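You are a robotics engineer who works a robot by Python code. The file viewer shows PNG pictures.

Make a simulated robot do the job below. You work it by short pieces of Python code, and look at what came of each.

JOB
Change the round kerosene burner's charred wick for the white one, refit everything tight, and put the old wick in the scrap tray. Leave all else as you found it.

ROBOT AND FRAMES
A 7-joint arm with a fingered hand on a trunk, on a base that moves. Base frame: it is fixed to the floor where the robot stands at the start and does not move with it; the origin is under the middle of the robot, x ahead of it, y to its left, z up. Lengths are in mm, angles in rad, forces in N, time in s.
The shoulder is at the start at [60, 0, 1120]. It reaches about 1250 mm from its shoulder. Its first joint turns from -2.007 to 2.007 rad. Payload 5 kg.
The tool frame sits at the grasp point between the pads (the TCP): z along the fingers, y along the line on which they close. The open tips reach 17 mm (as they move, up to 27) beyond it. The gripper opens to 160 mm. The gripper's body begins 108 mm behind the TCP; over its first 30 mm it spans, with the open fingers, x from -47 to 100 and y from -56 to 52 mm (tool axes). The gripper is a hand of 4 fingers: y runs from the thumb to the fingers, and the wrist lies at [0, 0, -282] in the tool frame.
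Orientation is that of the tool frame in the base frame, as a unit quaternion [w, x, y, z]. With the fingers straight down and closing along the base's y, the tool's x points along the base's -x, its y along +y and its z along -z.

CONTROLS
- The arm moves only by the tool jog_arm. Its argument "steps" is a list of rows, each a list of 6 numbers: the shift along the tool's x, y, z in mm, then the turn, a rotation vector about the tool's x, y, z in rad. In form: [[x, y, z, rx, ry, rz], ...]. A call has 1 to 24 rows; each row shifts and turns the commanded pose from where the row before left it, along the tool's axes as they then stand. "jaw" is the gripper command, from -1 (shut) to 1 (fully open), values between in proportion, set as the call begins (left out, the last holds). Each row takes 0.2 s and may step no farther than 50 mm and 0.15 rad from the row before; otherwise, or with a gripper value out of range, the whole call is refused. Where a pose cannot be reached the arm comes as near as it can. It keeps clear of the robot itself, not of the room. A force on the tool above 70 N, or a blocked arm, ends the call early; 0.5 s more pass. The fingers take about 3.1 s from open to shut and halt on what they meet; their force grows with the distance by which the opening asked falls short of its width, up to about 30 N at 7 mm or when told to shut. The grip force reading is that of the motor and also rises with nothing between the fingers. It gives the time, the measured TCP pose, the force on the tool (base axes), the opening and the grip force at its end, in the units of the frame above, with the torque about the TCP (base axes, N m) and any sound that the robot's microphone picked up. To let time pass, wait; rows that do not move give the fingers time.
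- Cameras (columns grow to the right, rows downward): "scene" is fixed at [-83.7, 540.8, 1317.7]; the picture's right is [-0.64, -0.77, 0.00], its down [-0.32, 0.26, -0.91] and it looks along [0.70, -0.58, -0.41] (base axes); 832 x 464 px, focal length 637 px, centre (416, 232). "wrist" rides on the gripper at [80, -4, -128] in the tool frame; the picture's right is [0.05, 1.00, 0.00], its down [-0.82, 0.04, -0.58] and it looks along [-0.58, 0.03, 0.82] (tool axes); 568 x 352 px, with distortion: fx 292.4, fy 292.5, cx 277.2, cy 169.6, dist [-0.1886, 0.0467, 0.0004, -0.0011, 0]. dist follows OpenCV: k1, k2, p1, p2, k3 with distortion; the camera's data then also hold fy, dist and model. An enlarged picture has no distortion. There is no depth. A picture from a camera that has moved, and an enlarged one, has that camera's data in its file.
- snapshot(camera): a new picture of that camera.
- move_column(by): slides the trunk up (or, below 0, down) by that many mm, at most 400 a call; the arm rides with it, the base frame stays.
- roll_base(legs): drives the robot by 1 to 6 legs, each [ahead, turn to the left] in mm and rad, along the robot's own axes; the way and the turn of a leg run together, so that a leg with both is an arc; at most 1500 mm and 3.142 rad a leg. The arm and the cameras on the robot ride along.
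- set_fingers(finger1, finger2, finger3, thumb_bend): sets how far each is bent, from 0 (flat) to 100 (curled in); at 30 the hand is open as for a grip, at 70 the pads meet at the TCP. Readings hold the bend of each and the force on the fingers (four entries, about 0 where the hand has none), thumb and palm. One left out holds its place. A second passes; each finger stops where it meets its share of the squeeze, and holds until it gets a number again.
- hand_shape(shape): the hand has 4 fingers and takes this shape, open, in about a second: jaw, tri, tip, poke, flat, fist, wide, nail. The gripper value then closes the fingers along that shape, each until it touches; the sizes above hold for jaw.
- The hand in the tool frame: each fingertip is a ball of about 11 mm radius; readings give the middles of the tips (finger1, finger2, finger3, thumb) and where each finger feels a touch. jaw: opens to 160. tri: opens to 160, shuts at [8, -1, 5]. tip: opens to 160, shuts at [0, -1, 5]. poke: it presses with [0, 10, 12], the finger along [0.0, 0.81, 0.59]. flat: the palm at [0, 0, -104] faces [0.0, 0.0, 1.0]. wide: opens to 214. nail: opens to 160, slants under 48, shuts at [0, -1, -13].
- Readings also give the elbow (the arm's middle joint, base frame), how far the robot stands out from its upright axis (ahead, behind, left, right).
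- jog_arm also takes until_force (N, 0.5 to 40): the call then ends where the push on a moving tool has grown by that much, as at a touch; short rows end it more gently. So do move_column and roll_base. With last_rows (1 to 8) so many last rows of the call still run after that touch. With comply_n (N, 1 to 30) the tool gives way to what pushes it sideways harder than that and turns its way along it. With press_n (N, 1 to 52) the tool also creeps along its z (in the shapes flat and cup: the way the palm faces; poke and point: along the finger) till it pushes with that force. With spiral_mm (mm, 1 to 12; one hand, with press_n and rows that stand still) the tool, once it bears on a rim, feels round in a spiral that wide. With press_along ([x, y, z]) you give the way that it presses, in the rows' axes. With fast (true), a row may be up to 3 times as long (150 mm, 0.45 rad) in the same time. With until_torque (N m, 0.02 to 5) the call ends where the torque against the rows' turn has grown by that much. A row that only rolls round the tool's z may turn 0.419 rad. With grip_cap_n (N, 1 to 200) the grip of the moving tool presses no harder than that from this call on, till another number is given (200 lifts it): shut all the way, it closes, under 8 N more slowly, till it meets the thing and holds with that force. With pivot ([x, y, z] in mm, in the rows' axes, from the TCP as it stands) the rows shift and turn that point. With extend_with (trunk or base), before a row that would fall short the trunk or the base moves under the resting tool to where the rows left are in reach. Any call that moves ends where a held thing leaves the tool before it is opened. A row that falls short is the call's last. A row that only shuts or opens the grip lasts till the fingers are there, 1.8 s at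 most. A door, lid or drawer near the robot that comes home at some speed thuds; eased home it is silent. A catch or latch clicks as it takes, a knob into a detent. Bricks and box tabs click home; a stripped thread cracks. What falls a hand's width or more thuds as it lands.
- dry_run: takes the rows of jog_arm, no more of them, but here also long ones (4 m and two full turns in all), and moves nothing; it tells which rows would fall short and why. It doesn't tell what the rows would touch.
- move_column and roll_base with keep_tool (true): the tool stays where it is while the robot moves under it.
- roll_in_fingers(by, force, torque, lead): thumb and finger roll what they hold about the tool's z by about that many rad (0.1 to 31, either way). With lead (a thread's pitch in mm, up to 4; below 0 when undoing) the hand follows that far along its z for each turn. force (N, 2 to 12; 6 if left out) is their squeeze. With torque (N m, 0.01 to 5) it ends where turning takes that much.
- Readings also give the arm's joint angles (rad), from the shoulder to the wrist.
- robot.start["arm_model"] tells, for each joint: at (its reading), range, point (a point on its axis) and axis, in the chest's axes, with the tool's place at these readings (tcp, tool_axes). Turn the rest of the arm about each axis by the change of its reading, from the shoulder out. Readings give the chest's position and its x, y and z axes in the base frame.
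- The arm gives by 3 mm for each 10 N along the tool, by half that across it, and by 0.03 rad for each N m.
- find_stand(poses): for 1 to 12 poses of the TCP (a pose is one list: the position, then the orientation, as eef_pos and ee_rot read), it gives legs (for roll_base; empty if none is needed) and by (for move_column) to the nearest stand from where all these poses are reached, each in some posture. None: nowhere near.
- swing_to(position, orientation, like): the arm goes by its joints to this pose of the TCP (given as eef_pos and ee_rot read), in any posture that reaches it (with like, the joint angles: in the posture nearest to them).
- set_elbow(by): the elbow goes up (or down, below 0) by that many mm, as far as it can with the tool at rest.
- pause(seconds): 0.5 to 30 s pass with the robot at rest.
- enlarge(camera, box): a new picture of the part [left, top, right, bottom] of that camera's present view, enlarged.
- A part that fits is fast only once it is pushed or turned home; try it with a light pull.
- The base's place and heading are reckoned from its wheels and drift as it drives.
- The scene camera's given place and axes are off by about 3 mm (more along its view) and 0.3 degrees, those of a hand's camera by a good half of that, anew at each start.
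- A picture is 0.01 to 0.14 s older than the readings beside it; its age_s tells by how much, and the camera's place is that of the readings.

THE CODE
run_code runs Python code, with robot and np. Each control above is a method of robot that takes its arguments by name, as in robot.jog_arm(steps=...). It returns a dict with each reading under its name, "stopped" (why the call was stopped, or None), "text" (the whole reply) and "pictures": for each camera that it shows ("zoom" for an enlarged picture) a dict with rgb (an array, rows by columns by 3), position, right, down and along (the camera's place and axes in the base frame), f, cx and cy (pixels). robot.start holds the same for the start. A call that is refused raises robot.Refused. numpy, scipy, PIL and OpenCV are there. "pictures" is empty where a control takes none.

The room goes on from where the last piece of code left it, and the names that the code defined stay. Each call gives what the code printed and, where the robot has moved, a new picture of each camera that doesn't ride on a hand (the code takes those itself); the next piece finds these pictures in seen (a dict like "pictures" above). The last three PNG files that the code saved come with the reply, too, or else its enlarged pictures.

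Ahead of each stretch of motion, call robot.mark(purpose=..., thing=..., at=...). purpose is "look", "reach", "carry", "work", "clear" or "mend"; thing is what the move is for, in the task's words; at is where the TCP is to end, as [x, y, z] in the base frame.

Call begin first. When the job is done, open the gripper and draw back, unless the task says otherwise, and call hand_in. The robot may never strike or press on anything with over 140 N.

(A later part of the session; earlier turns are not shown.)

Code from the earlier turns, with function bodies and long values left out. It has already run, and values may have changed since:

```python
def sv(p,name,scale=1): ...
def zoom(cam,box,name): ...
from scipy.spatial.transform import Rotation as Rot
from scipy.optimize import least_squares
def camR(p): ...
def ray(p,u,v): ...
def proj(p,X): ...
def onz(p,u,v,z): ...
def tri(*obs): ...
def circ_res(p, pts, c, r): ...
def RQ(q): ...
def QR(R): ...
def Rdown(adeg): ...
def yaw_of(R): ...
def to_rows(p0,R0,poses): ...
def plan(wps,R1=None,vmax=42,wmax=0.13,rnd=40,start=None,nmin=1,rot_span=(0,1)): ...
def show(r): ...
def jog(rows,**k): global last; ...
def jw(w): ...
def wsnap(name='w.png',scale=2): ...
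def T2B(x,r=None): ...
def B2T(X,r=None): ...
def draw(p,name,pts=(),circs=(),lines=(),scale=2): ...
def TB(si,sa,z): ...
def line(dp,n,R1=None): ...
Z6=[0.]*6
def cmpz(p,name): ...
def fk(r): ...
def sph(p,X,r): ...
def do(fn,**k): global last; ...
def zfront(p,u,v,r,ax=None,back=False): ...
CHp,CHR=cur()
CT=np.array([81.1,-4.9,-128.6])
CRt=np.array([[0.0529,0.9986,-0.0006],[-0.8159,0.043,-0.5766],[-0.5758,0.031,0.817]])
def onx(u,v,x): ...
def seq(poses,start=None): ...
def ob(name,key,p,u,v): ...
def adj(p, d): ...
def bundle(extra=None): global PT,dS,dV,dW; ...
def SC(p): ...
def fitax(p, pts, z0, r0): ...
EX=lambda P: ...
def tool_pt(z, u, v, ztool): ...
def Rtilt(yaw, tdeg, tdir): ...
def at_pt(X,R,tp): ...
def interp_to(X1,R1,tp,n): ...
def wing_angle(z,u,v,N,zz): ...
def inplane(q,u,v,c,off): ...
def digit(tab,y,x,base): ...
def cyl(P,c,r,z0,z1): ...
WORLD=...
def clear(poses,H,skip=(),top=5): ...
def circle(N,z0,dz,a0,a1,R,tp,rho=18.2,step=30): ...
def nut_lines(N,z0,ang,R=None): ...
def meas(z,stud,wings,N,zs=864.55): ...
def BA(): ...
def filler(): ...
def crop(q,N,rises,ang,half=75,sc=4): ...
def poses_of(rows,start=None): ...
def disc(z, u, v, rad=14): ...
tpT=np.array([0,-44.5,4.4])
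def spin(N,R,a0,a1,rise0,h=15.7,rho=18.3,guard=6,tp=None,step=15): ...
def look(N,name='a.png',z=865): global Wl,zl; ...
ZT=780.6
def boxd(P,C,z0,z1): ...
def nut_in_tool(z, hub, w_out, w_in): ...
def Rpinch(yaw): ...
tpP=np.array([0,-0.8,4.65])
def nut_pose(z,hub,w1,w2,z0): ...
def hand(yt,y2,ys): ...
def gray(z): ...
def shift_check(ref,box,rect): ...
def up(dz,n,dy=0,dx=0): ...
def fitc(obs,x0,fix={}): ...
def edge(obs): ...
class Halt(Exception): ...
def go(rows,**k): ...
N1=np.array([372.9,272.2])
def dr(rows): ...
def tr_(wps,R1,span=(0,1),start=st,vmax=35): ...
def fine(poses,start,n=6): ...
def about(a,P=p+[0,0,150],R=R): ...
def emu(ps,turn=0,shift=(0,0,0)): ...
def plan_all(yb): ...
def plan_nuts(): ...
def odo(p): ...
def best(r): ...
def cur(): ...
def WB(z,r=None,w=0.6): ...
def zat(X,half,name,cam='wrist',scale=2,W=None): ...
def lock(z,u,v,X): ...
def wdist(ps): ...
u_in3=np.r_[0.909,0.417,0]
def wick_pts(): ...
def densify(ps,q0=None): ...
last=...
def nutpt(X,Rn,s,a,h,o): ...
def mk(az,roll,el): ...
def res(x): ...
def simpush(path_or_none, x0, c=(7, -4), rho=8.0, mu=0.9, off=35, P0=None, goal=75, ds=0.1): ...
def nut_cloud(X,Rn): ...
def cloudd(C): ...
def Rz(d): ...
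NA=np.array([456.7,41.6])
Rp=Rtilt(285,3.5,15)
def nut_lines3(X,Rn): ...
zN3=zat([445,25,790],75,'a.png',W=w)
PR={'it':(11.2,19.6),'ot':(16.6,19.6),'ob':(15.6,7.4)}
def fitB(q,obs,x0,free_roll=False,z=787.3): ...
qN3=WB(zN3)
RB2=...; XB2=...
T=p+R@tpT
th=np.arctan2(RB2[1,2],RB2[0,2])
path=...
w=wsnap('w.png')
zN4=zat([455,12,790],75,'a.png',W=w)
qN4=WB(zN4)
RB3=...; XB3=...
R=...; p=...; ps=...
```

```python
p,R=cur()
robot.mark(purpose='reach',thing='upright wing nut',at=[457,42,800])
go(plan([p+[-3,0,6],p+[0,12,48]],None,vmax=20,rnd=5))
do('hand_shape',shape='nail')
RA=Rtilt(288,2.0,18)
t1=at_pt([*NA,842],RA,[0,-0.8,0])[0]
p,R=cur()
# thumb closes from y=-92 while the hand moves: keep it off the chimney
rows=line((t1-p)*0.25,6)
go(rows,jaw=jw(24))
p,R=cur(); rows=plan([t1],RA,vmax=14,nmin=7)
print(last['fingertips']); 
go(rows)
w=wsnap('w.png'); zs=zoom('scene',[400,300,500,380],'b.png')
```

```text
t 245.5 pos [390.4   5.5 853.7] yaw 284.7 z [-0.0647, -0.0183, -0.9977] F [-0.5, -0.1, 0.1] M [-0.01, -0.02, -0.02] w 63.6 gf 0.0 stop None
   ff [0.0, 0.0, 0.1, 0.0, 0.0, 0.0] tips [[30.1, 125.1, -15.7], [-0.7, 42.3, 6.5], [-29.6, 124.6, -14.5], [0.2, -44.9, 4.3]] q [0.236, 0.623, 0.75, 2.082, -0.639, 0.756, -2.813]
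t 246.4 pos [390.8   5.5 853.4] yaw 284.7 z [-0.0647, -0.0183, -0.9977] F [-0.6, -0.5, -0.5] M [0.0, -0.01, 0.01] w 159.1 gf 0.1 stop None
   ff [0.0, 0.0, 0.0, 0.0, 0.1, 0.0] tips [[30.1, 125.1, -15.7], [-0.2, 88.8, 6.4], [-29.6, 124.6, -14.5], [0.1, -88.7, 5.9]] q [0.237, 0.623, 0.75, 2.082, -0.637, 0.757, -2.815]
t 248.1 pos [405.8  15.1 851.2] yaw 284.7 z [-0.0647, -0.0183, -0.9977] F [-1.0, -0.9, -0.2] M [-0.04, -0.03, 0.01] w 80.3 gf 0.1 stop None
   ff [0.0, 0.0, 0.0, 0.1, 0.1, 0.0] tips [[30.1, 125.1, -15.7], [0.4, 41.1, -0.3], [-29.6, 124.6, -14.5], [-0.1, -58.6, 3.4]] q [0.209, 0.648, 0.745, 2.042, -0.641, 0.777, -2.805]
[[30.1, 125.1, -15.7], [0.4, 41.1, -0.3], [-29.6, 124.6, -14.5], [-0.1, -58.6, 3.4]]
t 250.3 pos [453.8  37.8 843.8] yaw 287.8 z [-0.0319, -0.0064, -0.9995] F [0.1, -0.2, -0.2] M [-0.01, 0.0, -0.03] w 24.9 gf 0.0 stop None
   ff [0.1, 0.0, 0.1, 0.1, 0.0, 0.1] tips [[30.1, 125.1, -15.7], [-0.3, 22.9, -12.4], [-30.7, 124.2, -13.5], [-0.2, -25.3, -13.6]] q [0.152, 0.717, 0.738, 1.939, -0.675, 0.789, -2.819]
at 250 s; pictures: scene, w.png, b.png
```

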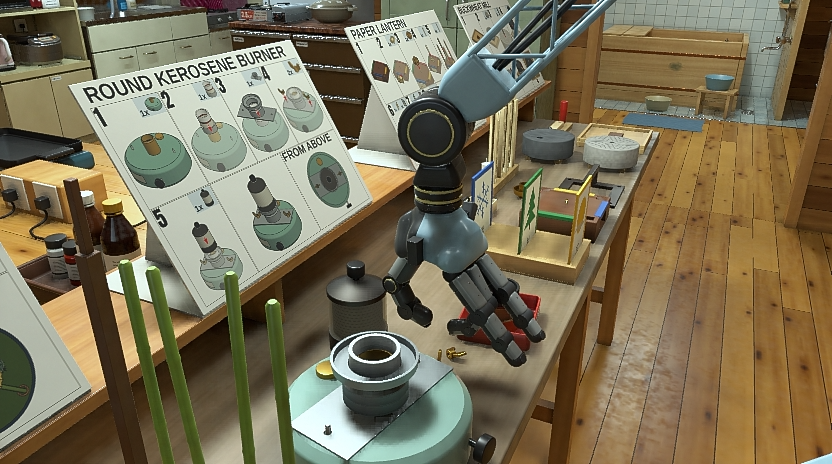

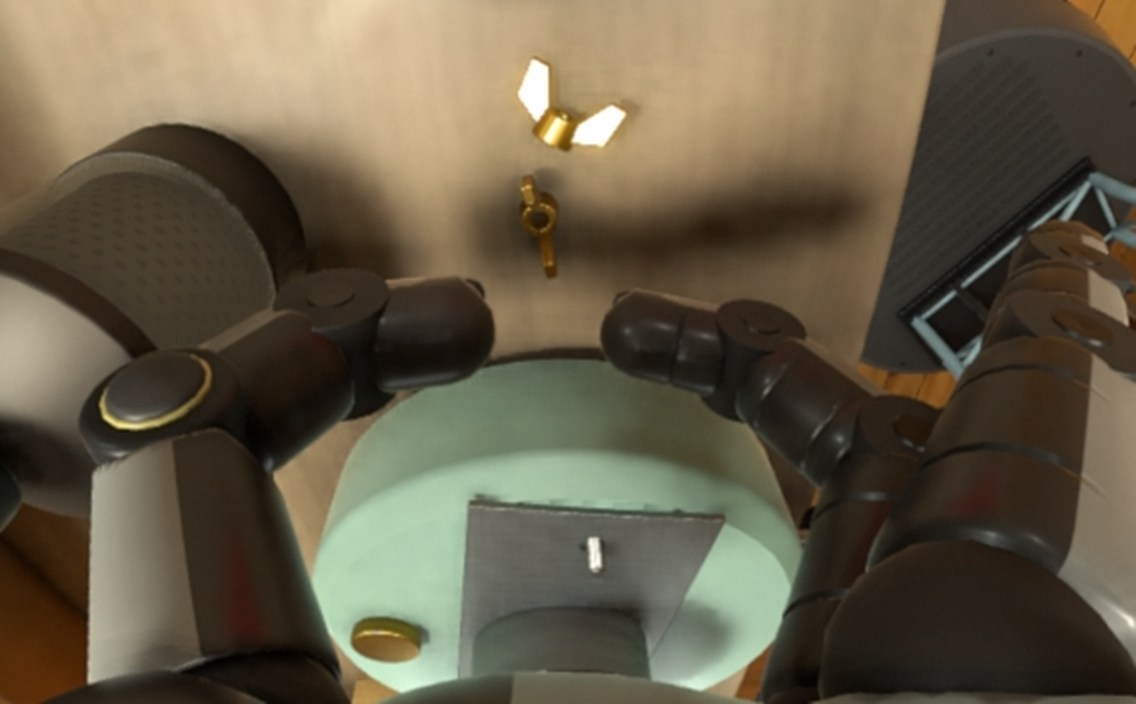

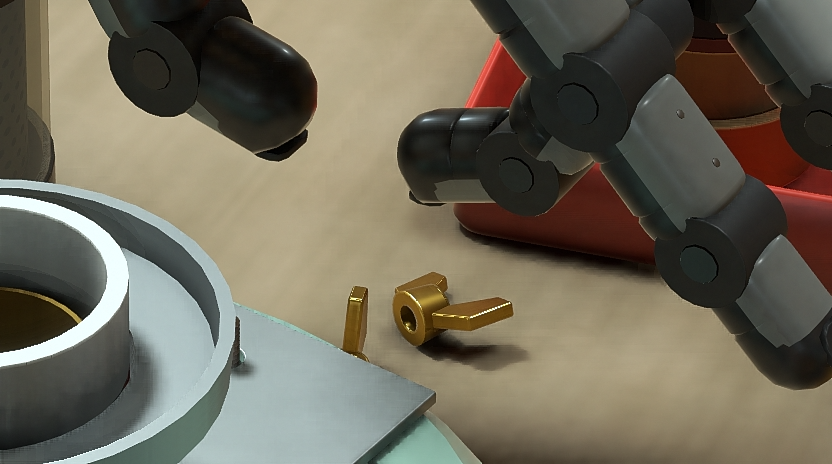

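```python
zk=zoom('scene',[320,250,450,345],'a.png')
zw1=zoom('wrist',[30,120,260,262],'b.png'); sv(zw1,'b.png',2)
zw2=zoom('wrist',[210,120,340,200],'c.png'); sv(zw2,'c.png',2)
p,R=cur(); print(p,R)
```

```text
[455.18  40.27 842.57] [[ 0.31 -0.95 -0.03]
 [-0.95 -0.31 -0.01]
 [-0.    0.03 -1.  ]]
at 250 s; pictures: a.png, b.png, c.png
```

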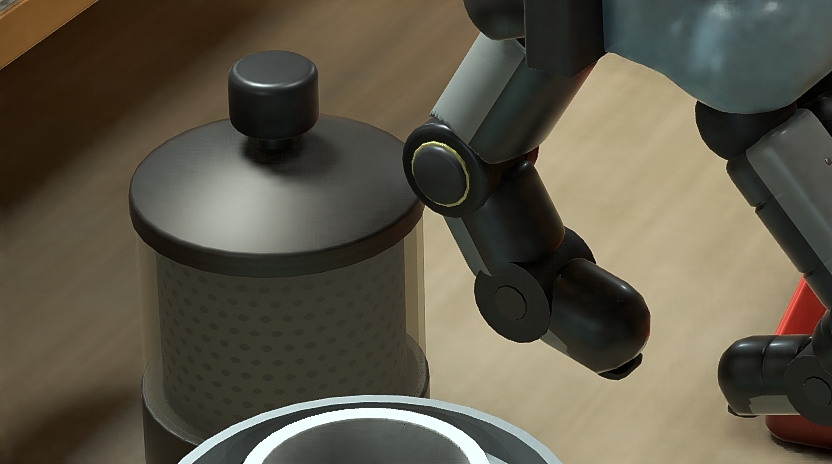

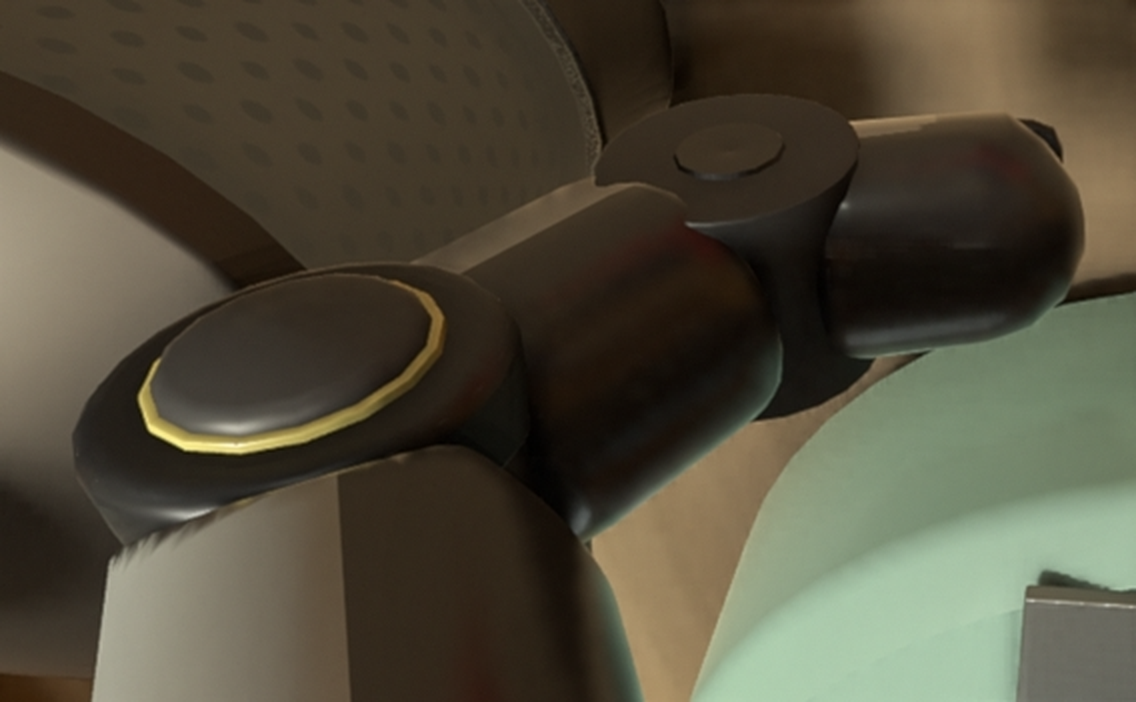

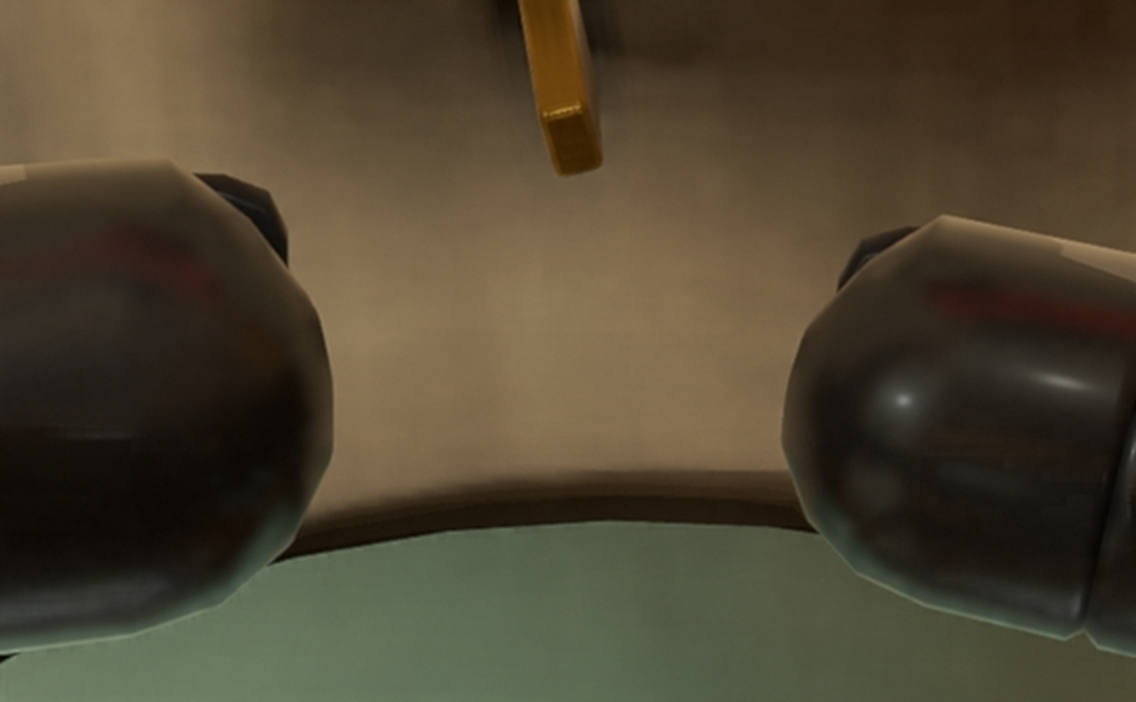

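```python
p,R=cur(); Sk=SC(zk); q1_=WB(zw1); q2_=WB(zw2)
def sym(wq,wuv,sq,suv,x0):
    f=lambda x: np.r_[proj(wq,p+R@[x[0],x[1],x[2]])[0]*2-wuv,(proj(sq,p+R@[-x[0],x[1],x[2]])[0]-suv)]
    s=least_squares(f,x0); return s.x,np.round(s.fun,1)
print('knuckle',sym(q1_,(291,362),Sk,(441,173),[14,-73,-56]))
print('joint2',sym(q1_,(728,148),Sk,(511,302),[12,-50,-17]))
print('thumb ball scene', proj(Sk,p+R@[0,-25.3,-13.6]),'finger',proj(Sk,p+R@[0,22.9,-12.4]))
def inplane(q,u,v,xt):
    o,d=ray(q,u,v); o=R.T@(o-p); d=R.T@d; return o+d*(xt-o[0])/d[0]
print('knuckle rim',inplane(Sk,404,160,-12),inplane(Sk,450,217,-12), 'j2 rim',inplane(Sk,475,290,-12),inplane(Sk,522,343,-12))
for u,v in ((641,357),(640,364),(618,380),(600,376)): print('nail',inplane(Sk,u,v,0),inplane(Sk,u,v,-6))
for zt in (-2,0,2): print(zt,tool_pt(zw2,270/2,193/2,zt),tool_pt(zw2,288/2,235/2,zt),tool_pt(zw2,860/2,243/2,zt),tool_pt(zw2,838/2,285/2,zt))
cap=np.array([(130,200),(150,238),(215,254),(275,257),(340,246),(395,218),(175,137),(370,130)],float)
for z in (878,882,886): print(fitc([(Sk,cap)],[572,97,z,43],{2:z}))
print(CHp)
e=[onz(WB(w),u/2,v/2,780.5) for u,v in ((940,5),(865,355))]; print(e,[x[:2]@u_in3[:2] for x in e])
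```

```text
knuckle (array([ 14.19, -71.27, -56.78]), array([ 0.2, -0. , -0.7, -0.5]))
joint2 (array([ 13.67, -49.24, -21.54]), array([-0.2, -0.1,  0.8, -0. ]))
thumb ball scene [[611.12 326.63]] finger [[762.6 375.4]]
knuckle rim [-12.   -85.11 -56.16] [-12.   -70.2  -42.01] j2 rim [-12.   -62.71 -20.72] [-12.   -47.42  -8.01]
nail [  0.   -15.7   -6.65] [ -6.   -12.05 -10.89]
nail [  0.   -16.07  -4.28] [ -6.   -12.42  -8.54]
nail [  0.   -23.41   3.13] [ -6.   -19.69  -1.19]
nail [  0.   -29.36   3.63] [ -6.   -25.58  -0.7 ]
-2 [  6.83 -18.53  -2.  ] [  4.09 -17.53  -2.  ] [ 5.4  15.65 -2.  ] [ 2.47 14.7  -2.  ]
0 [  5.67 -18.76   0.  ] [  2.88 -17.74   0.  ] [ 4.22 15.97  0.  ] [ 1.24 15.    0.  ]
2 [  4.51 -18.98   2.  ] [  1.68 -17.95   2.  ] [ 3.04 16.29  2.  ] [ 0.02 15.3   2.  ]
(array([573.74,  96.49, 878.  ,  41.8 ]), array([-3.6,  5.5, -0.6, -0.5, -0.4, -0.8,  0.9,  1. ]))
(array([567.76, 100.51, 882.  ,  41.42]), array([-3.6,  5.5, -0.6, -0.5, -0.4, -0.8,  0.9,  1. ]))
(array([561.77, 104.54, 886.  ,  41.04]), array([-3.6,  5.5, -0.6, -0.5, -0.4, -0.8,  0.9,  1. ]))
[572.67  96.67 909.09]
[array([363.36, -75.05, 780.5 ]), array([300.74,  52.74, 780.5 ])] [np.float64(298.9970608759631), np.float64(295.36618883770143)]
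at 250 s; pictures: none, as the robot has not moved
```

```python
def chain(J,rr):
    J=np.array(J,float); return np.array([np.r_[J[i]*(1-t)+J[i+1]*t,rr[i]*(1-t)+rr[i+1]*t] for i in range(len(J)-1) for t in np.linspace(0,1,7)])
def disc(c,r,hw): return np.array([[c[0]+s*hw,c[1]+r*np.cos(a),c[2]+r*np.sin(a),0.3] for s in (-1,0,1) for a in np.linspace(0,2*np.pi,20,endpoint=False)])
def handN(width):
    d=(width-24.9)/2; H=hand(-50,40,124.5)
    k=(0,-71.3-0.35*d,-56.8); j=(0,-49.2-0.8*d,-21.5)
    H['thumb']=np.vstack([chain([(0,-25.3-d,-13.6),j,k,(0,-42,-110)],[11.5,12,13.5,15]),disc(k,14.4,12.5),disc(j,13.5,12.5),[[0,-18-d,-1.5,1]]])
    k=(0,66+0.35*d,-55); j=(0,48+0.8*d,-18)
    H['f2']=np.vstack([chain([(0,22.9+d,-12.4),j,k,(0,42,-110)],[11,11.5,13,14]),disc(k,13.5,11.5),disc(j,12,11),[[0,15.5+d,-0.5,1]]])
    return H
WORLD['chimney']=lambda P:np.minimum(cyl(P,CHp,42.3,ZT,884),cyl(P,CHp,14,ZT,916))
def platef(P):
    a=np.radians(103.2); e1=np.array([np.cos(a),np.sin(a)]); e2=np.array([-e1[1],e1[0]]); Q=P[:,:2]-[390.8,196]
    d=np.c_[np.abs(Q@e1)-94,np.abs(Q@e2)-43,np.abs(P[:,2]-851.75)-1.75]; return np.linalg.norm(np.maximum(d,0),axis=1)+np.minimum(d.max(1),0)
WORLD['plate']=platef
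for yaw in (272,276,280,284,288):
    Ra=Rtilt(yaw,1.5,yaw+90); ps=[at_pt([*NA,z],Ra,[0,-1.2,0]) for z in (830,810,795,781)]
    print(yaw,clear(ps,handN(20),skip=('table','nutA'),top=4))
```

```text
272 [(('f3', 'tank'), 6.4), (('thumb', 'chimney'), 7.9), (('f3', 'plate'), 11.1), (('thumb', 'nutB'), 17.5)]
276 [(('thumb', 'chimney'), 4.3), (('f3', 'tank'), 11.6), (('f3', 'plate'), 16.4), (('f2', 'nutB'), 18.8)]
280 [(('thumb', 'chimney'), 1.7), (('f3', 'tank'), 16.9), (('f2', 'nutB'), 17.4), (('thumb', 'nutB'), 20.3)]
284 [(('thumb', 'chimney'), 0.1), (('f2', 'nutB'), 15.9), (('thumb', 'nutB'), 21.6), (('f3', 'tank'), 21.9)]
288 [(('thumb', 'chimney'), -0.2), (('f2', 'nutB'), 14.5), (('thumb', 'nutB'), 22.9), (('f3', 'tank'), 26.7)]
at 250 s; pictures: none, as the robot has not moved
```

```python
zA=zat([*NA,790],40,'a.png',W=w); qA=WB(zA)
draw(qA,'b.png',lines=nut_lines3(np.r_[NA,780.5],Rz(305.5)))
```

```text
at 250 s; pictures: a.png, b.png
```

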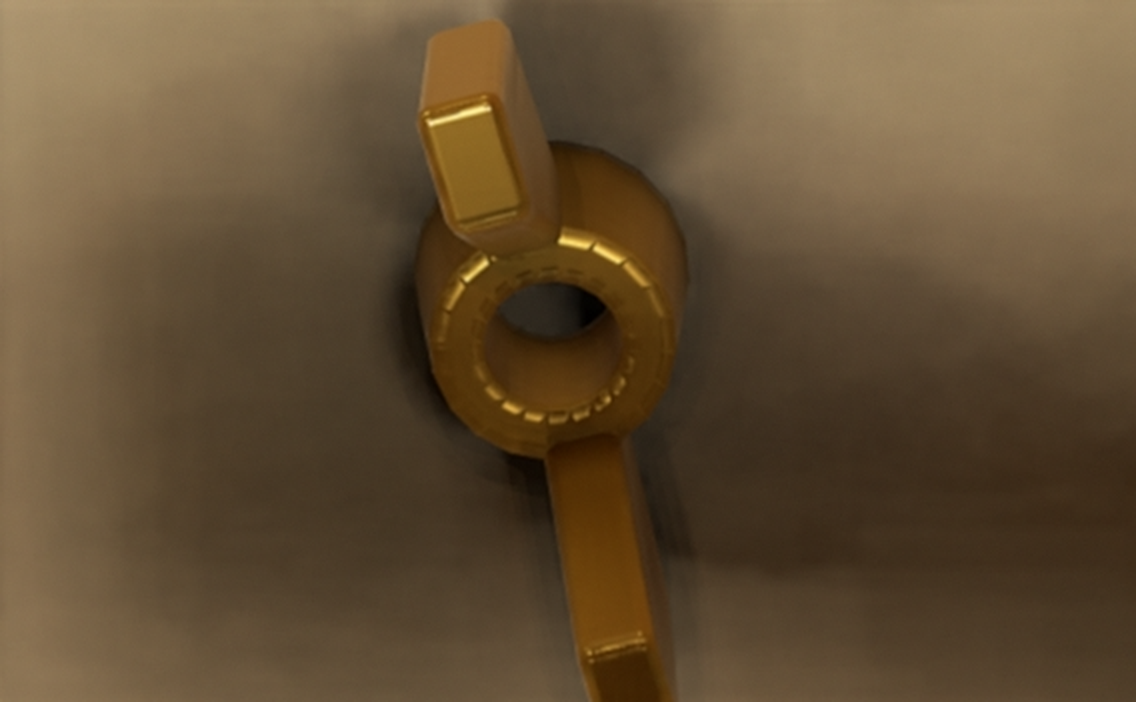

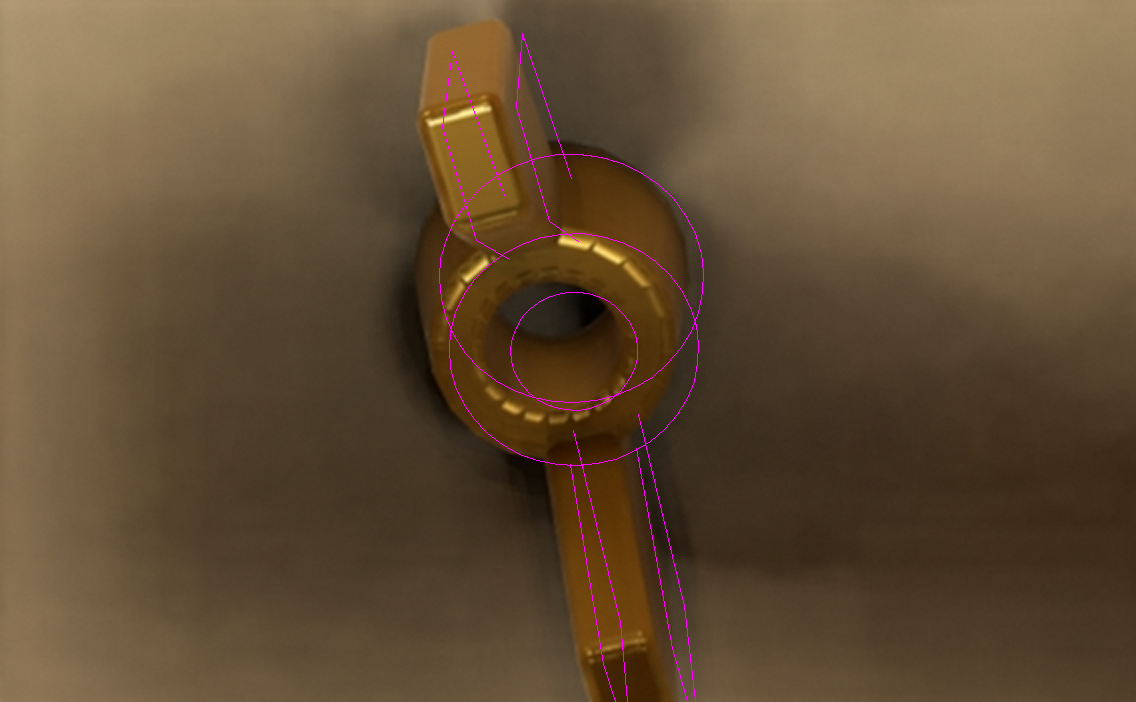

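```python
NA=np.array([457.8,41.6]); tpN=np.array([0,-1.2,0.])
RA=Rtilt(273,1.5,3)
p,R=cur()
def Rmix(R0,R1,t): return R0@Rot.from_rotvec(Rot.from_matrix(R0.T@R1).as_rotvec()*t).as_matrix()
ps=[at_pt([*NA,z],Rmix(R,RA,t),tpN) for z,t in ((842,0.3),(840,0.7),(835,1),(825,1),(815,1),(805,1),(797,1),(791,1))]
print(clear(ps,handN(22),skip=('table','nutA'),top=3))
robot.mark(purpose='reach',thing='upright wing nut',at=at_pt([*NA,781],RA,tpN)[0].round(1).tolist())
jog(seq(ps),jaw=jw(20),until_force=3)
w=wsnap('w.png'); zA2=zat([*NA,790],65,'a.png',W=w)
p,R=cur(); print(p+R@tpN)
```

```text
[(('thumb', 'chimney'), 4.0), (('f3', 'tank'), 9.1), (('f3', 'plate'), 12.4)]
t 253.1 pos [455.7  39.5 791.6] yaw 273.2 z [-0.0282, -0.0036, -0.9996] F [0.9, 0.3, 0.9] M [0.02, 0.03, -0.01] w 19.6 gf 0.0 stop None
   ff [0.0, 0.0, 0.0, 0.0, 0.1, 0.0] tips [[30.6, 118.6, -9.7], [-0.8, 20.5, -10.6], [-30.7, 125.7, -14.6], [-0.2, -22.9, -13.9]] q [0.065, 0.766, 0.62, 1.941, -0.689, 0.689, -2.555]
[458.5   41.9  791.12]
at 253 s; pictures: scene, w.png, a.png
```

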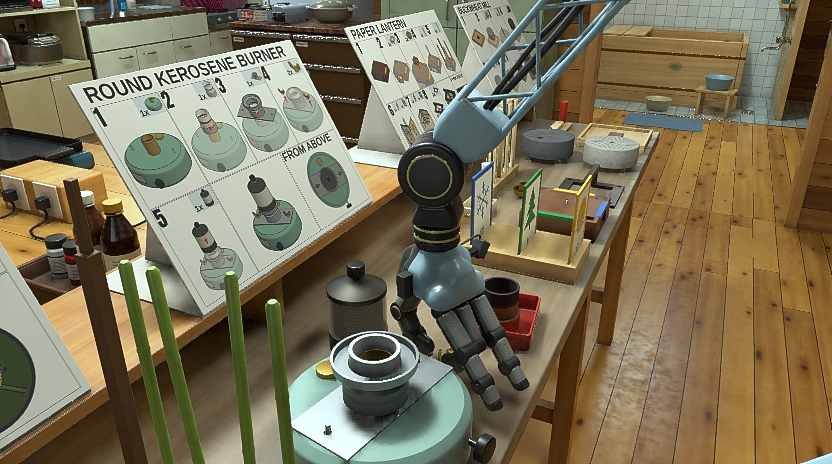

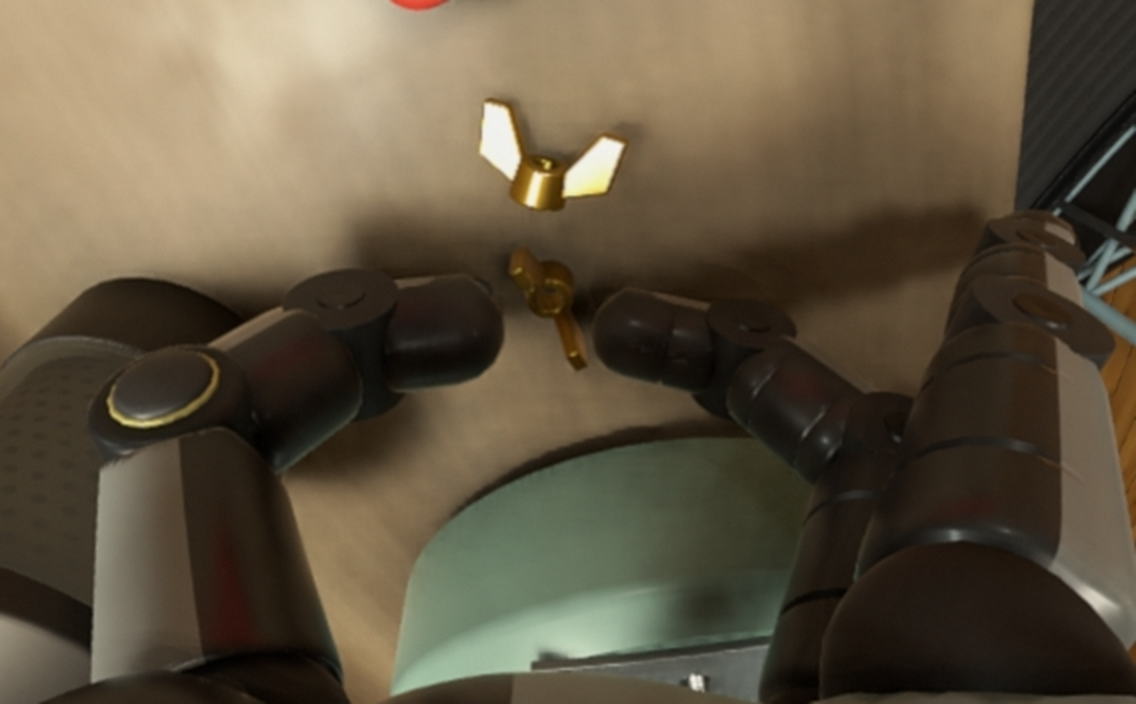

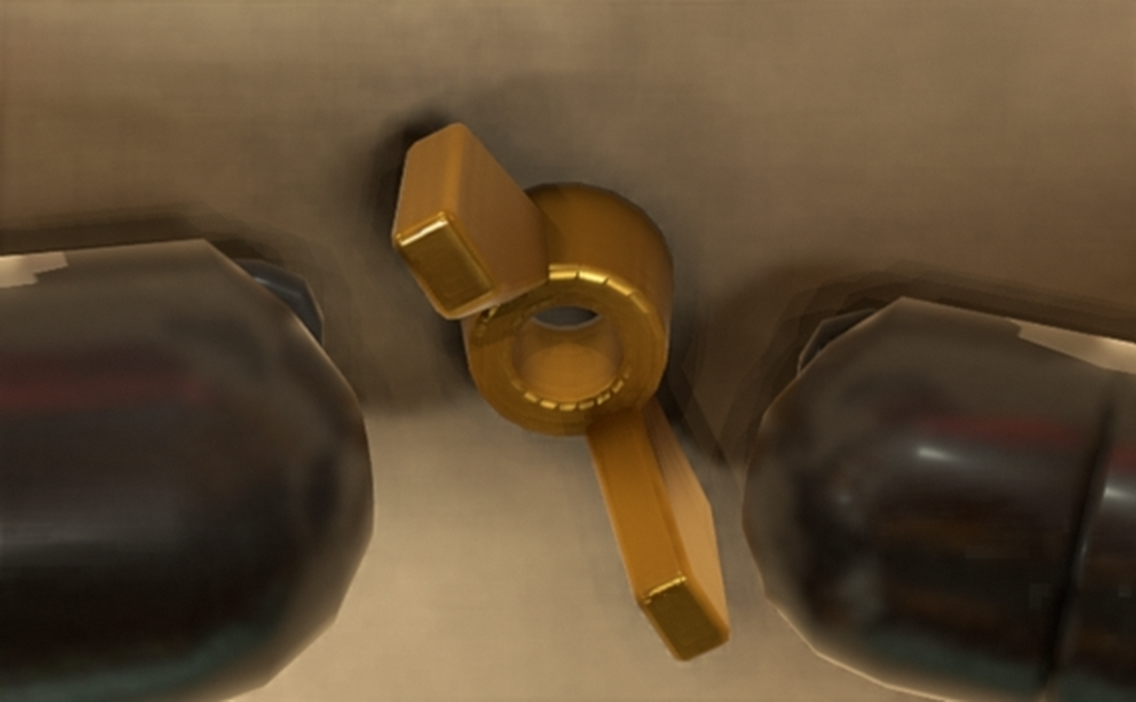

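```python
c_,a_,r_=nut_in_tool(zA2,(568,352),(443,265),(683,620)); print(c_,a_,r_)
p,R=cur(); print(p+R@c_)
hubt=tool_pt(zA2,568/2,352/2,(p[2]-780.5)-8.6); print(hubt)
dy=hubt[1]+1.2; dx=hubt[0]+0.3
dx=float(np.clip(dx,-1.5,1.5)); dy=float(np.clip(dy,-1.5,1.5)); print(dx,dy)
v=R.T@np.array([0,0,-1.])
rows=[[*(v*3+[dx,dy,0]),0,0,0],[*(v*3),0,0,0],[*(v*2),0,0,0]]+[[*(v*1),0,0,0]]*5
jog(rows,until_force=2)
p,R=cur(); print(p+R@tpN)
w=wsnap(None); zA3=zat([*NA,790],65,'a.png',W=w)
```

```text
[ 0.56 -1.04 10.8 ] -32.372836602440934 [ 0.7 -0.8 -0.2  0.5 -0.4  0.2]
[458.07  41.29 780.33]
[ 0.52 -1.12  2.06]
0.823248281209618 0.07913892006983958
t 255.4 pos [456.9  38.4 779.1] yaw 273.0 z [-0.0268, -0.0021, -0.9996] F [0.3, 0.6, 1.3] M [0.01, -0.06, 0.0] w 20.1 gf 0.1 stop stopped in row 8: the force on the tool changed by as much as was asked; the commanded pose now lies on the row's line, as far along as the tool got
   ff [0.0, 0.0, 0.0, 0.1, 1.0, 0.0] tips [[30.6, 118.6, -9.7], [-0.8, 20.5, -10.6], [-30.7, 125.7, -14.6], [-0.2, -22.9, -13.9]] q [0.054, 0.785, 0.606, 1.937, -0.705, 0.672, -2.545]
   >> ['touch: [-, -, -, [0.3, -22.7, -0.6]]', "stopped in row 8: the force on the tool changed by as much as was asked; the commanded pose now lies on the row's line, as far along as the tool got"]
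[460.04  41.94 778.85]
at 255 s; pictures: scene, a.png
```

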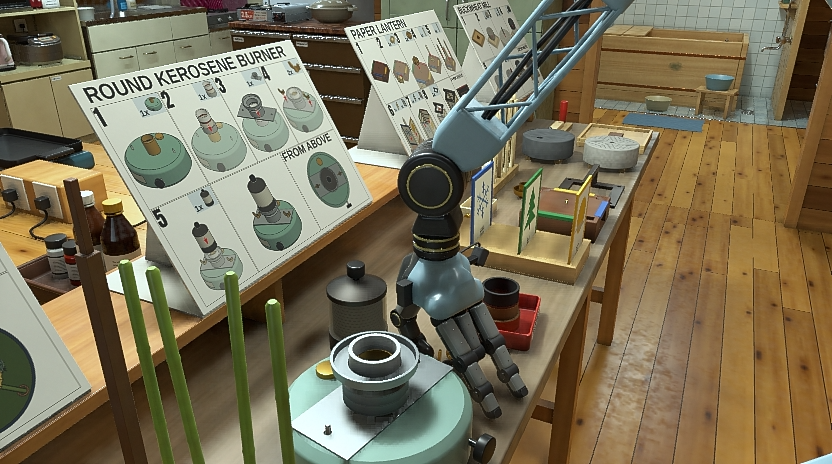

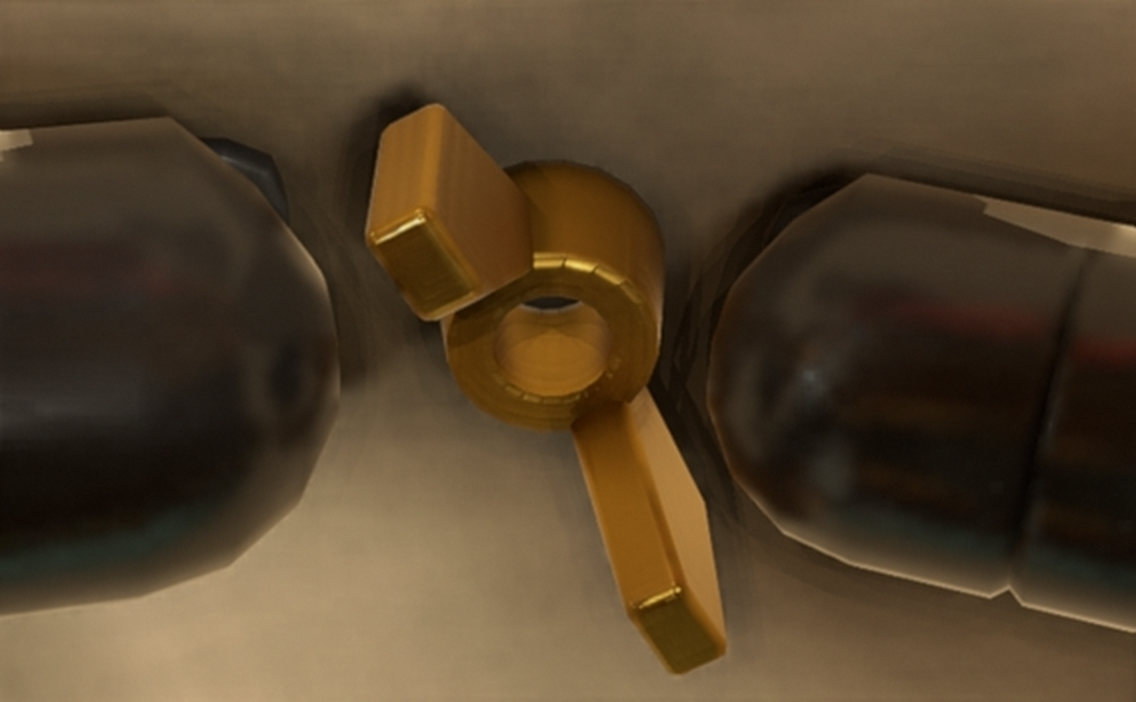

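```python
jog([[0,1.2,-0.3,0,0,0],Z6,Z6],jaw=-1,grip_cap_n=8)
for i in range(3):
    if min(last['finger forces'][1],last['finger forces'][4])>3.5: break
    jog([Z6]*2)
w=wsnap(None); zA4=zat([*NA,790],65,'a.png',W=w)
```

```text
t 256.5 pos [455.8  39.4 780.1] yaw 273.1 z [-0.0267, -0.005, -0.9996] F [-0.2, 0.6, 0.1] M [-0.01, 0.01, -0.02] w 10.1 gf 7.9 stop None
   ff [0.1, 2.5, 0.0, 0.0, 2.5, 0.0] tips [[30.6, 118.6, -9.7], [-0.5, 12.5, -13.6], [-29.8, 120.0, -12.0], [-0.1, -19.2, -13.7]] q [0.054, 0.784, 0.606, 1.941, -0.705, 0.672, -2.543]
   >> ['mean force: [-0.25, -0.25, 0.73]', 'touch: [-, [-1.1, 4.5, -10.6], -, [0.4, -7.8, -9.7]]']
t 257.4 pos [455.1  38.2 782.8] yaw 273.2 z [-0.0437, -0.0055, -0.999] F [-2.3, -0.4, 5.9] M [-0.01, 0.45, -0.01] w 7.4 gf 7.8 stop None
   ff [1.4, 4.3, 2.9, 0.0, 3.3, 0.1] tips [[29.5, 110.1, -3.0], [-0.4, 13.1, -13.3], [-30.7, 108.0, -3.3], [0.1, -17.2, -15.6]] q [0.058, 0.787, 0.613, 1.93, -0.693, 0.696, -2.555]
   >> ['mean force: [-1.45, -0.08, 3.78]', 'touch: [[29.7, 109.4, 6.0], [-0.4, 5.2, -4.9], [-29.8, 106.8, 6.4], [-0.2, -8.3, -5.2]]']
t 258.1 pos [454.9  39.6 782.3] yaw 273.2 z [-0.0481, -0.0013, -0.9988] F [-3.0, 0.4, 7.1] M [-0.01, 0.74, -0.02] w 6.2 gf 8.0 stop None
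   ff [2.7, 6.1, 4.0, 0.0, 6.5, 0.0] tips [[29.4, 107.4, -1.9], [-0.4, 13.1, -13.3], [-30.2, 106.9, -1.5], [-0.5, -16.8, -13.6]] q [0.061, 0.789, 0.616, 1.929, -0.689, 0.7, -2.56]
   >> ['mean force: [-2.07, -0.07, 6.7]', 'touch: [[30.3, 107.3, 6.9], [-0.2, 5.4, -4.1], [-30.5, 106.0, 6.6], [-0.4, -8.6, -3.5]]']
at 258 s; pictures: scene, a.png
```

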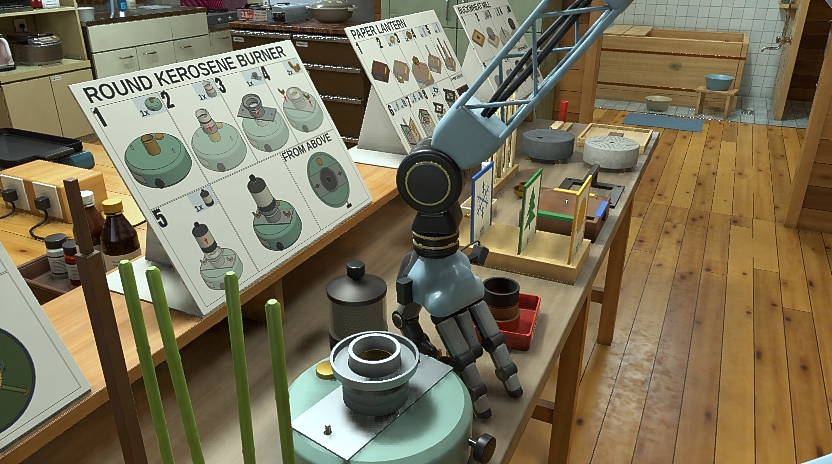

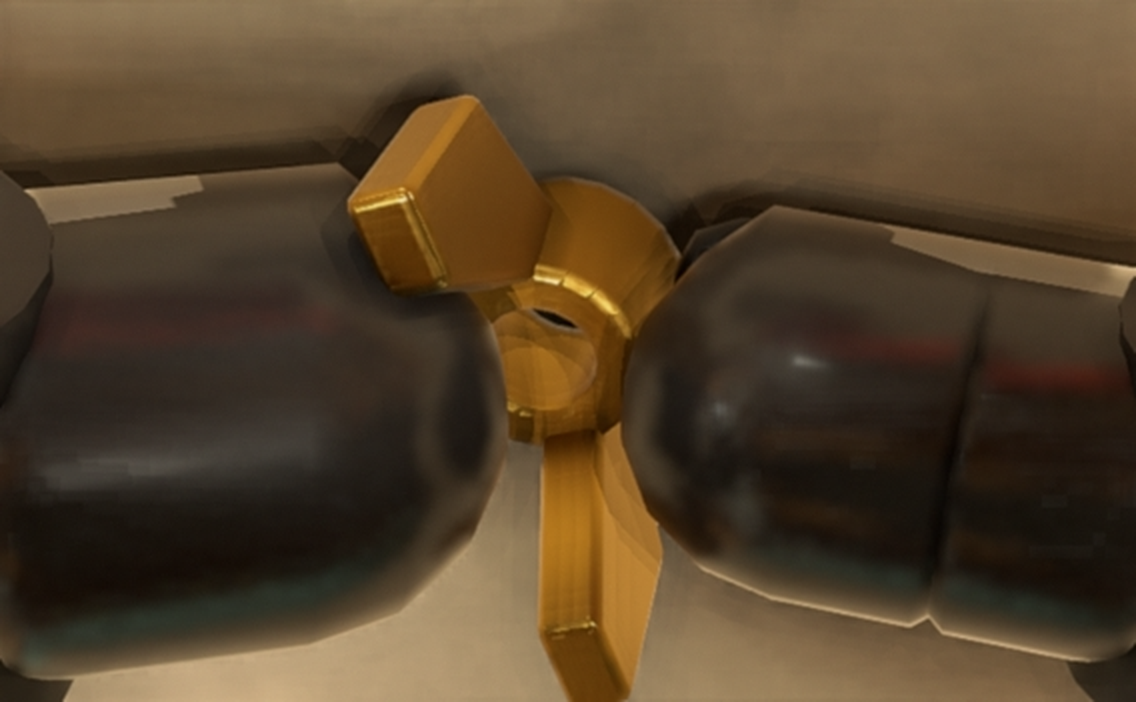

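```python
def TQ(z):
    q=dict(z); q.update(position=CT,right=CRt[0],down=CRt[1],along=CRt[2]); return adj(q,dW)
PR={'it':(11.15,19.65),'ot':(16.65,19.65),'ob':(15.6,7.4),'ht':(0,8.6),'hb':(0,0)}
def fit6(q,obs,X0,R0,sc=2):
    # obs: (wing sign, corner name, face offset sign, (u,v))
    def pose(x): return X0+x[:3],Rot.from_rotvec(x[3:]).as_matrix()@R0
    def f(x):
        X,Rn=pose(x); return np.concatenate([proj(q,nutpt(X,Rn,s,*PR[k],o*1.7))[0]*sc-uv for s,k,o,uv in obs])
    s=least_squares(f,np.zeros(6),x_scale=[1,1,1,.05,.05,.05]); X,Rn=pose(s.x); print('base',X,'axis',np.round(Rn[:,2],3).tolist(),'wing',np.round(Rn[:,0],3).tolist(),'res',np.round(s.fun).astype(int).tolist()); return X,Rn
R0t=np.diag([1.,-1,-1])   # nut x = tool x, nut y = -tool y (thumb side is +1), axis = -tool z
obsA=[(1,'ot',1,(349,205)),(1,'ot',-1,(409,187)),(1,'it',-1,(447,284)),(1,'it',1,(393,295)),(1,'ob',1,(420,108)),(1,'ob',-1,(473,95)),(-1,'it',1,(542,632)),(-1,'it',-1,(597,625)),(-1,'ob',-1,(661,553))]
XAt,RAt=fit6(TQ(zA4),obsA,np.array([0,-1,0.]),R0t)
draw(TQ(zA4),'b.png',lines=nut_lines3(XAt,RAt))
p,R=cur(); print(p+R@XAt, R@RAt[:,2])
```

```text
base [ 1.59 -1.95 -0.97] axis [-0.006, -0.19, -0.982] wing [0.921, -0.384, 0.068] res [0, -2, 1, 2, 3, -1, -3, 1, -2, 1, 2, 0, -1, 1, 0, -1, 1, 0]
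[457.99  40.35 782.29] [0.24 0.02 0.97]
at 258 s; pictures: b.png
```

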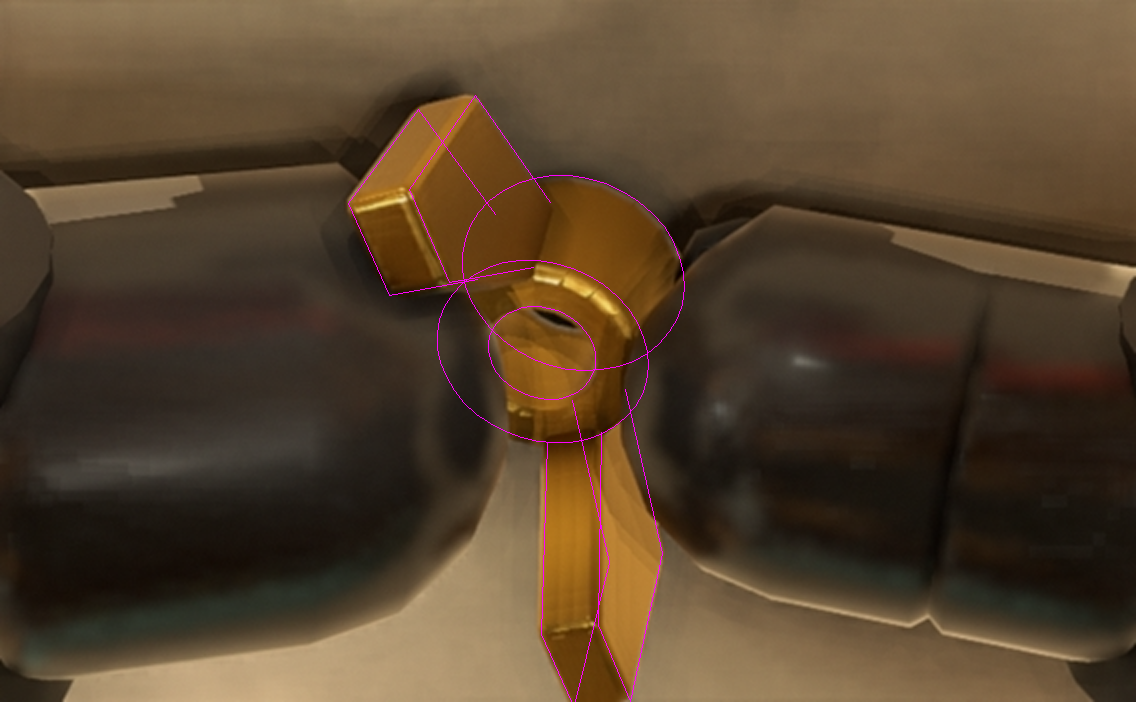

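```python
def align(yaw,ax_t):
    # tool orientation near Rdown(yaw) that makes the tool-frame vector ax_t point straight up
    R0=Rdown(yaw); a=R0@ax_t; c=np.cross(a,[0,0,1.]); s=np.linalg.norm(c)
    return Rot.from_rotvec(c/s*np.arctan2(s,a[2])).as_matrix()@R0 if s>1e-9 else R0
def handN2(width,ys=99):
    H=handN(width); H0=hand(-50,40,ys); H['f1']=H0['f1']; H['f3']=H0['f3']; return H
HN=handN2(6.5)
for yaw in (250,260,270):
    R1=align(yaw,RAt[:,2]); ps=[at_pt([*N1,z],R1,XAt) for z in (900,880,866,858.5)]
    print(yaw,clear(ps,HN,top=6))
R1=align(262,RAt[:,2]); pre=at_pt([*N1,874],R1,XAt)[0]
p,R=cur()
rows=plan([p+[-3,0,165],pre+[0,0,88],pre],R1,vmax=44,rnd=35,rot_span=(0.3,0.85))
print(len(rows),np.array([q[0] for q in poses_of(rows)]).round(0).tolist()); print(clear(densify(poses_of(rows))[2:],HN,skip=('nutA',),top=5)); print(dr(rows))
```

```text
250 [(('f2', 'plate'), 1.5), (('f2', 'tank'), 3.9), (('thumb', 'collar'), 5.6), (('thumb', 'plate'), 5.8), (('thumb', 'tank'), 8.3), (('thumb', 'neck'), 17.1)]
260 [(('f2', 'plate'), 1.5), (('f2', 'tank'), 3.8), (('thumb', 'plate'), 5.8), (('thumb', 'tank'), 8.3), (('thumb', 'collar'), 12.0), (('f1', 'tank'), 19.9)]
270 [(('f2', 'plate'), 1.5), (('f2', 'tank'), 3.8), (('thumb', 'plate'), 5.8), (('thumb', 'tank'), 8.3), (('f1', 'tank'), 9.2), (('thumb', 'collar'), 16.5)]
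13 [[456.0, 42.0, 797.0], [455.0, 42.0, 830.0], [454.0, 42.0, 872.0], [453.0, 42.0, 913.0], [446.0, 62.0, 946.0], [432.0, 101.0, 950.0], [418.0, 140.0, 952.0], [404.0, 180.0, 955.0], [391.0, 219.0, 957.0], [377.0, 258.0, 956.0], [371.0, 274.0, 921.0], [371.0, 274.0, 889.0], [371.0, 274.0, 873.0]]
[(('f1', 'table'), 5.4), (('f3', 'table'), 5.4), (('thumb', 'chimney'), 7.2), (('f3', 'tank'), 8.3), (('f2', 'table'), 12.7)]
every row is in reach
at 258 s; pictures: scene
```

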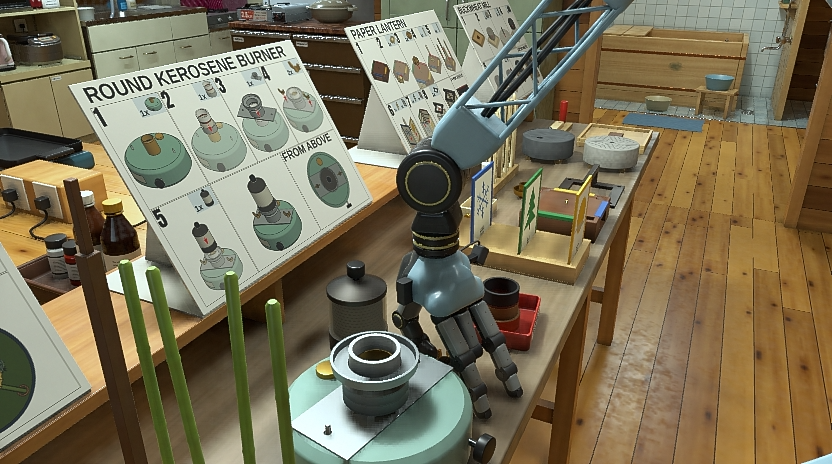

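```python
R1=align(264,RAt[:,2]); pre=at_pt([*N1,875],R1,XAt)[0]
robot.mark(purpose='carry',thing='wing nut (left stud)',at=at_pt([*N1,858.5],R1,XAt)[0].round(1).tolist())
p,R=cur()
rows=up(16,2)
ps=poses_of(rows)
rows+=plan([p+[-2,0,160],np.array([462,215,958.]),pre+[8,0,78],pre],R1,vmax=42,rnd=35,rot_span=(0.35,0.85),start=ps[-1])
print(len(rows),clear(densify(poses_of(rows))[6:],HN,skip=('nutA','table'),top=4))
go(rows+[Z6])
w=wsnap(None); p,R=cur(); zA5=zat(p+R@XAt+[0,0,3],55,'a.png',W=w); zA5s=zat(np.r_[N1,872],32,'b.png',cam='scene')
```

```text
15 [(('thumb', 'chimney'), 7.0), (('f3', 'tank'), 8.5), (('f3', 'plate'), 13.1), (('thumb', 'collar'), 14.1)]
t 261.5 pos [369.7 270.2 870.2] yaw 264.0 z [0.2131, -0.0169, -0.9769] F [0.2, 0.5, -0.2] M [-0.03, -0.03, 0.0] w 5.9 gf 7.6 stop None
   ff [0.1, 6.0, 0.1, 0.0, 6.3, 0.0] tips [[30.4, 94.0, 4.7], [0.2, 12.0, -12.1], [-30.0, 94.7, 4.3], [-0.5, -16.8, -13.6]] q [-0.41, 0.513, 0.572, 2.135, -0.845, 0.543, -1.756]
   >> ['touch: [-, [0.1, 5.1, -4.3], -, [-0.2, -9.5, -3.9]]']
at 262 s; pictures: scene, a.png, b.png
```

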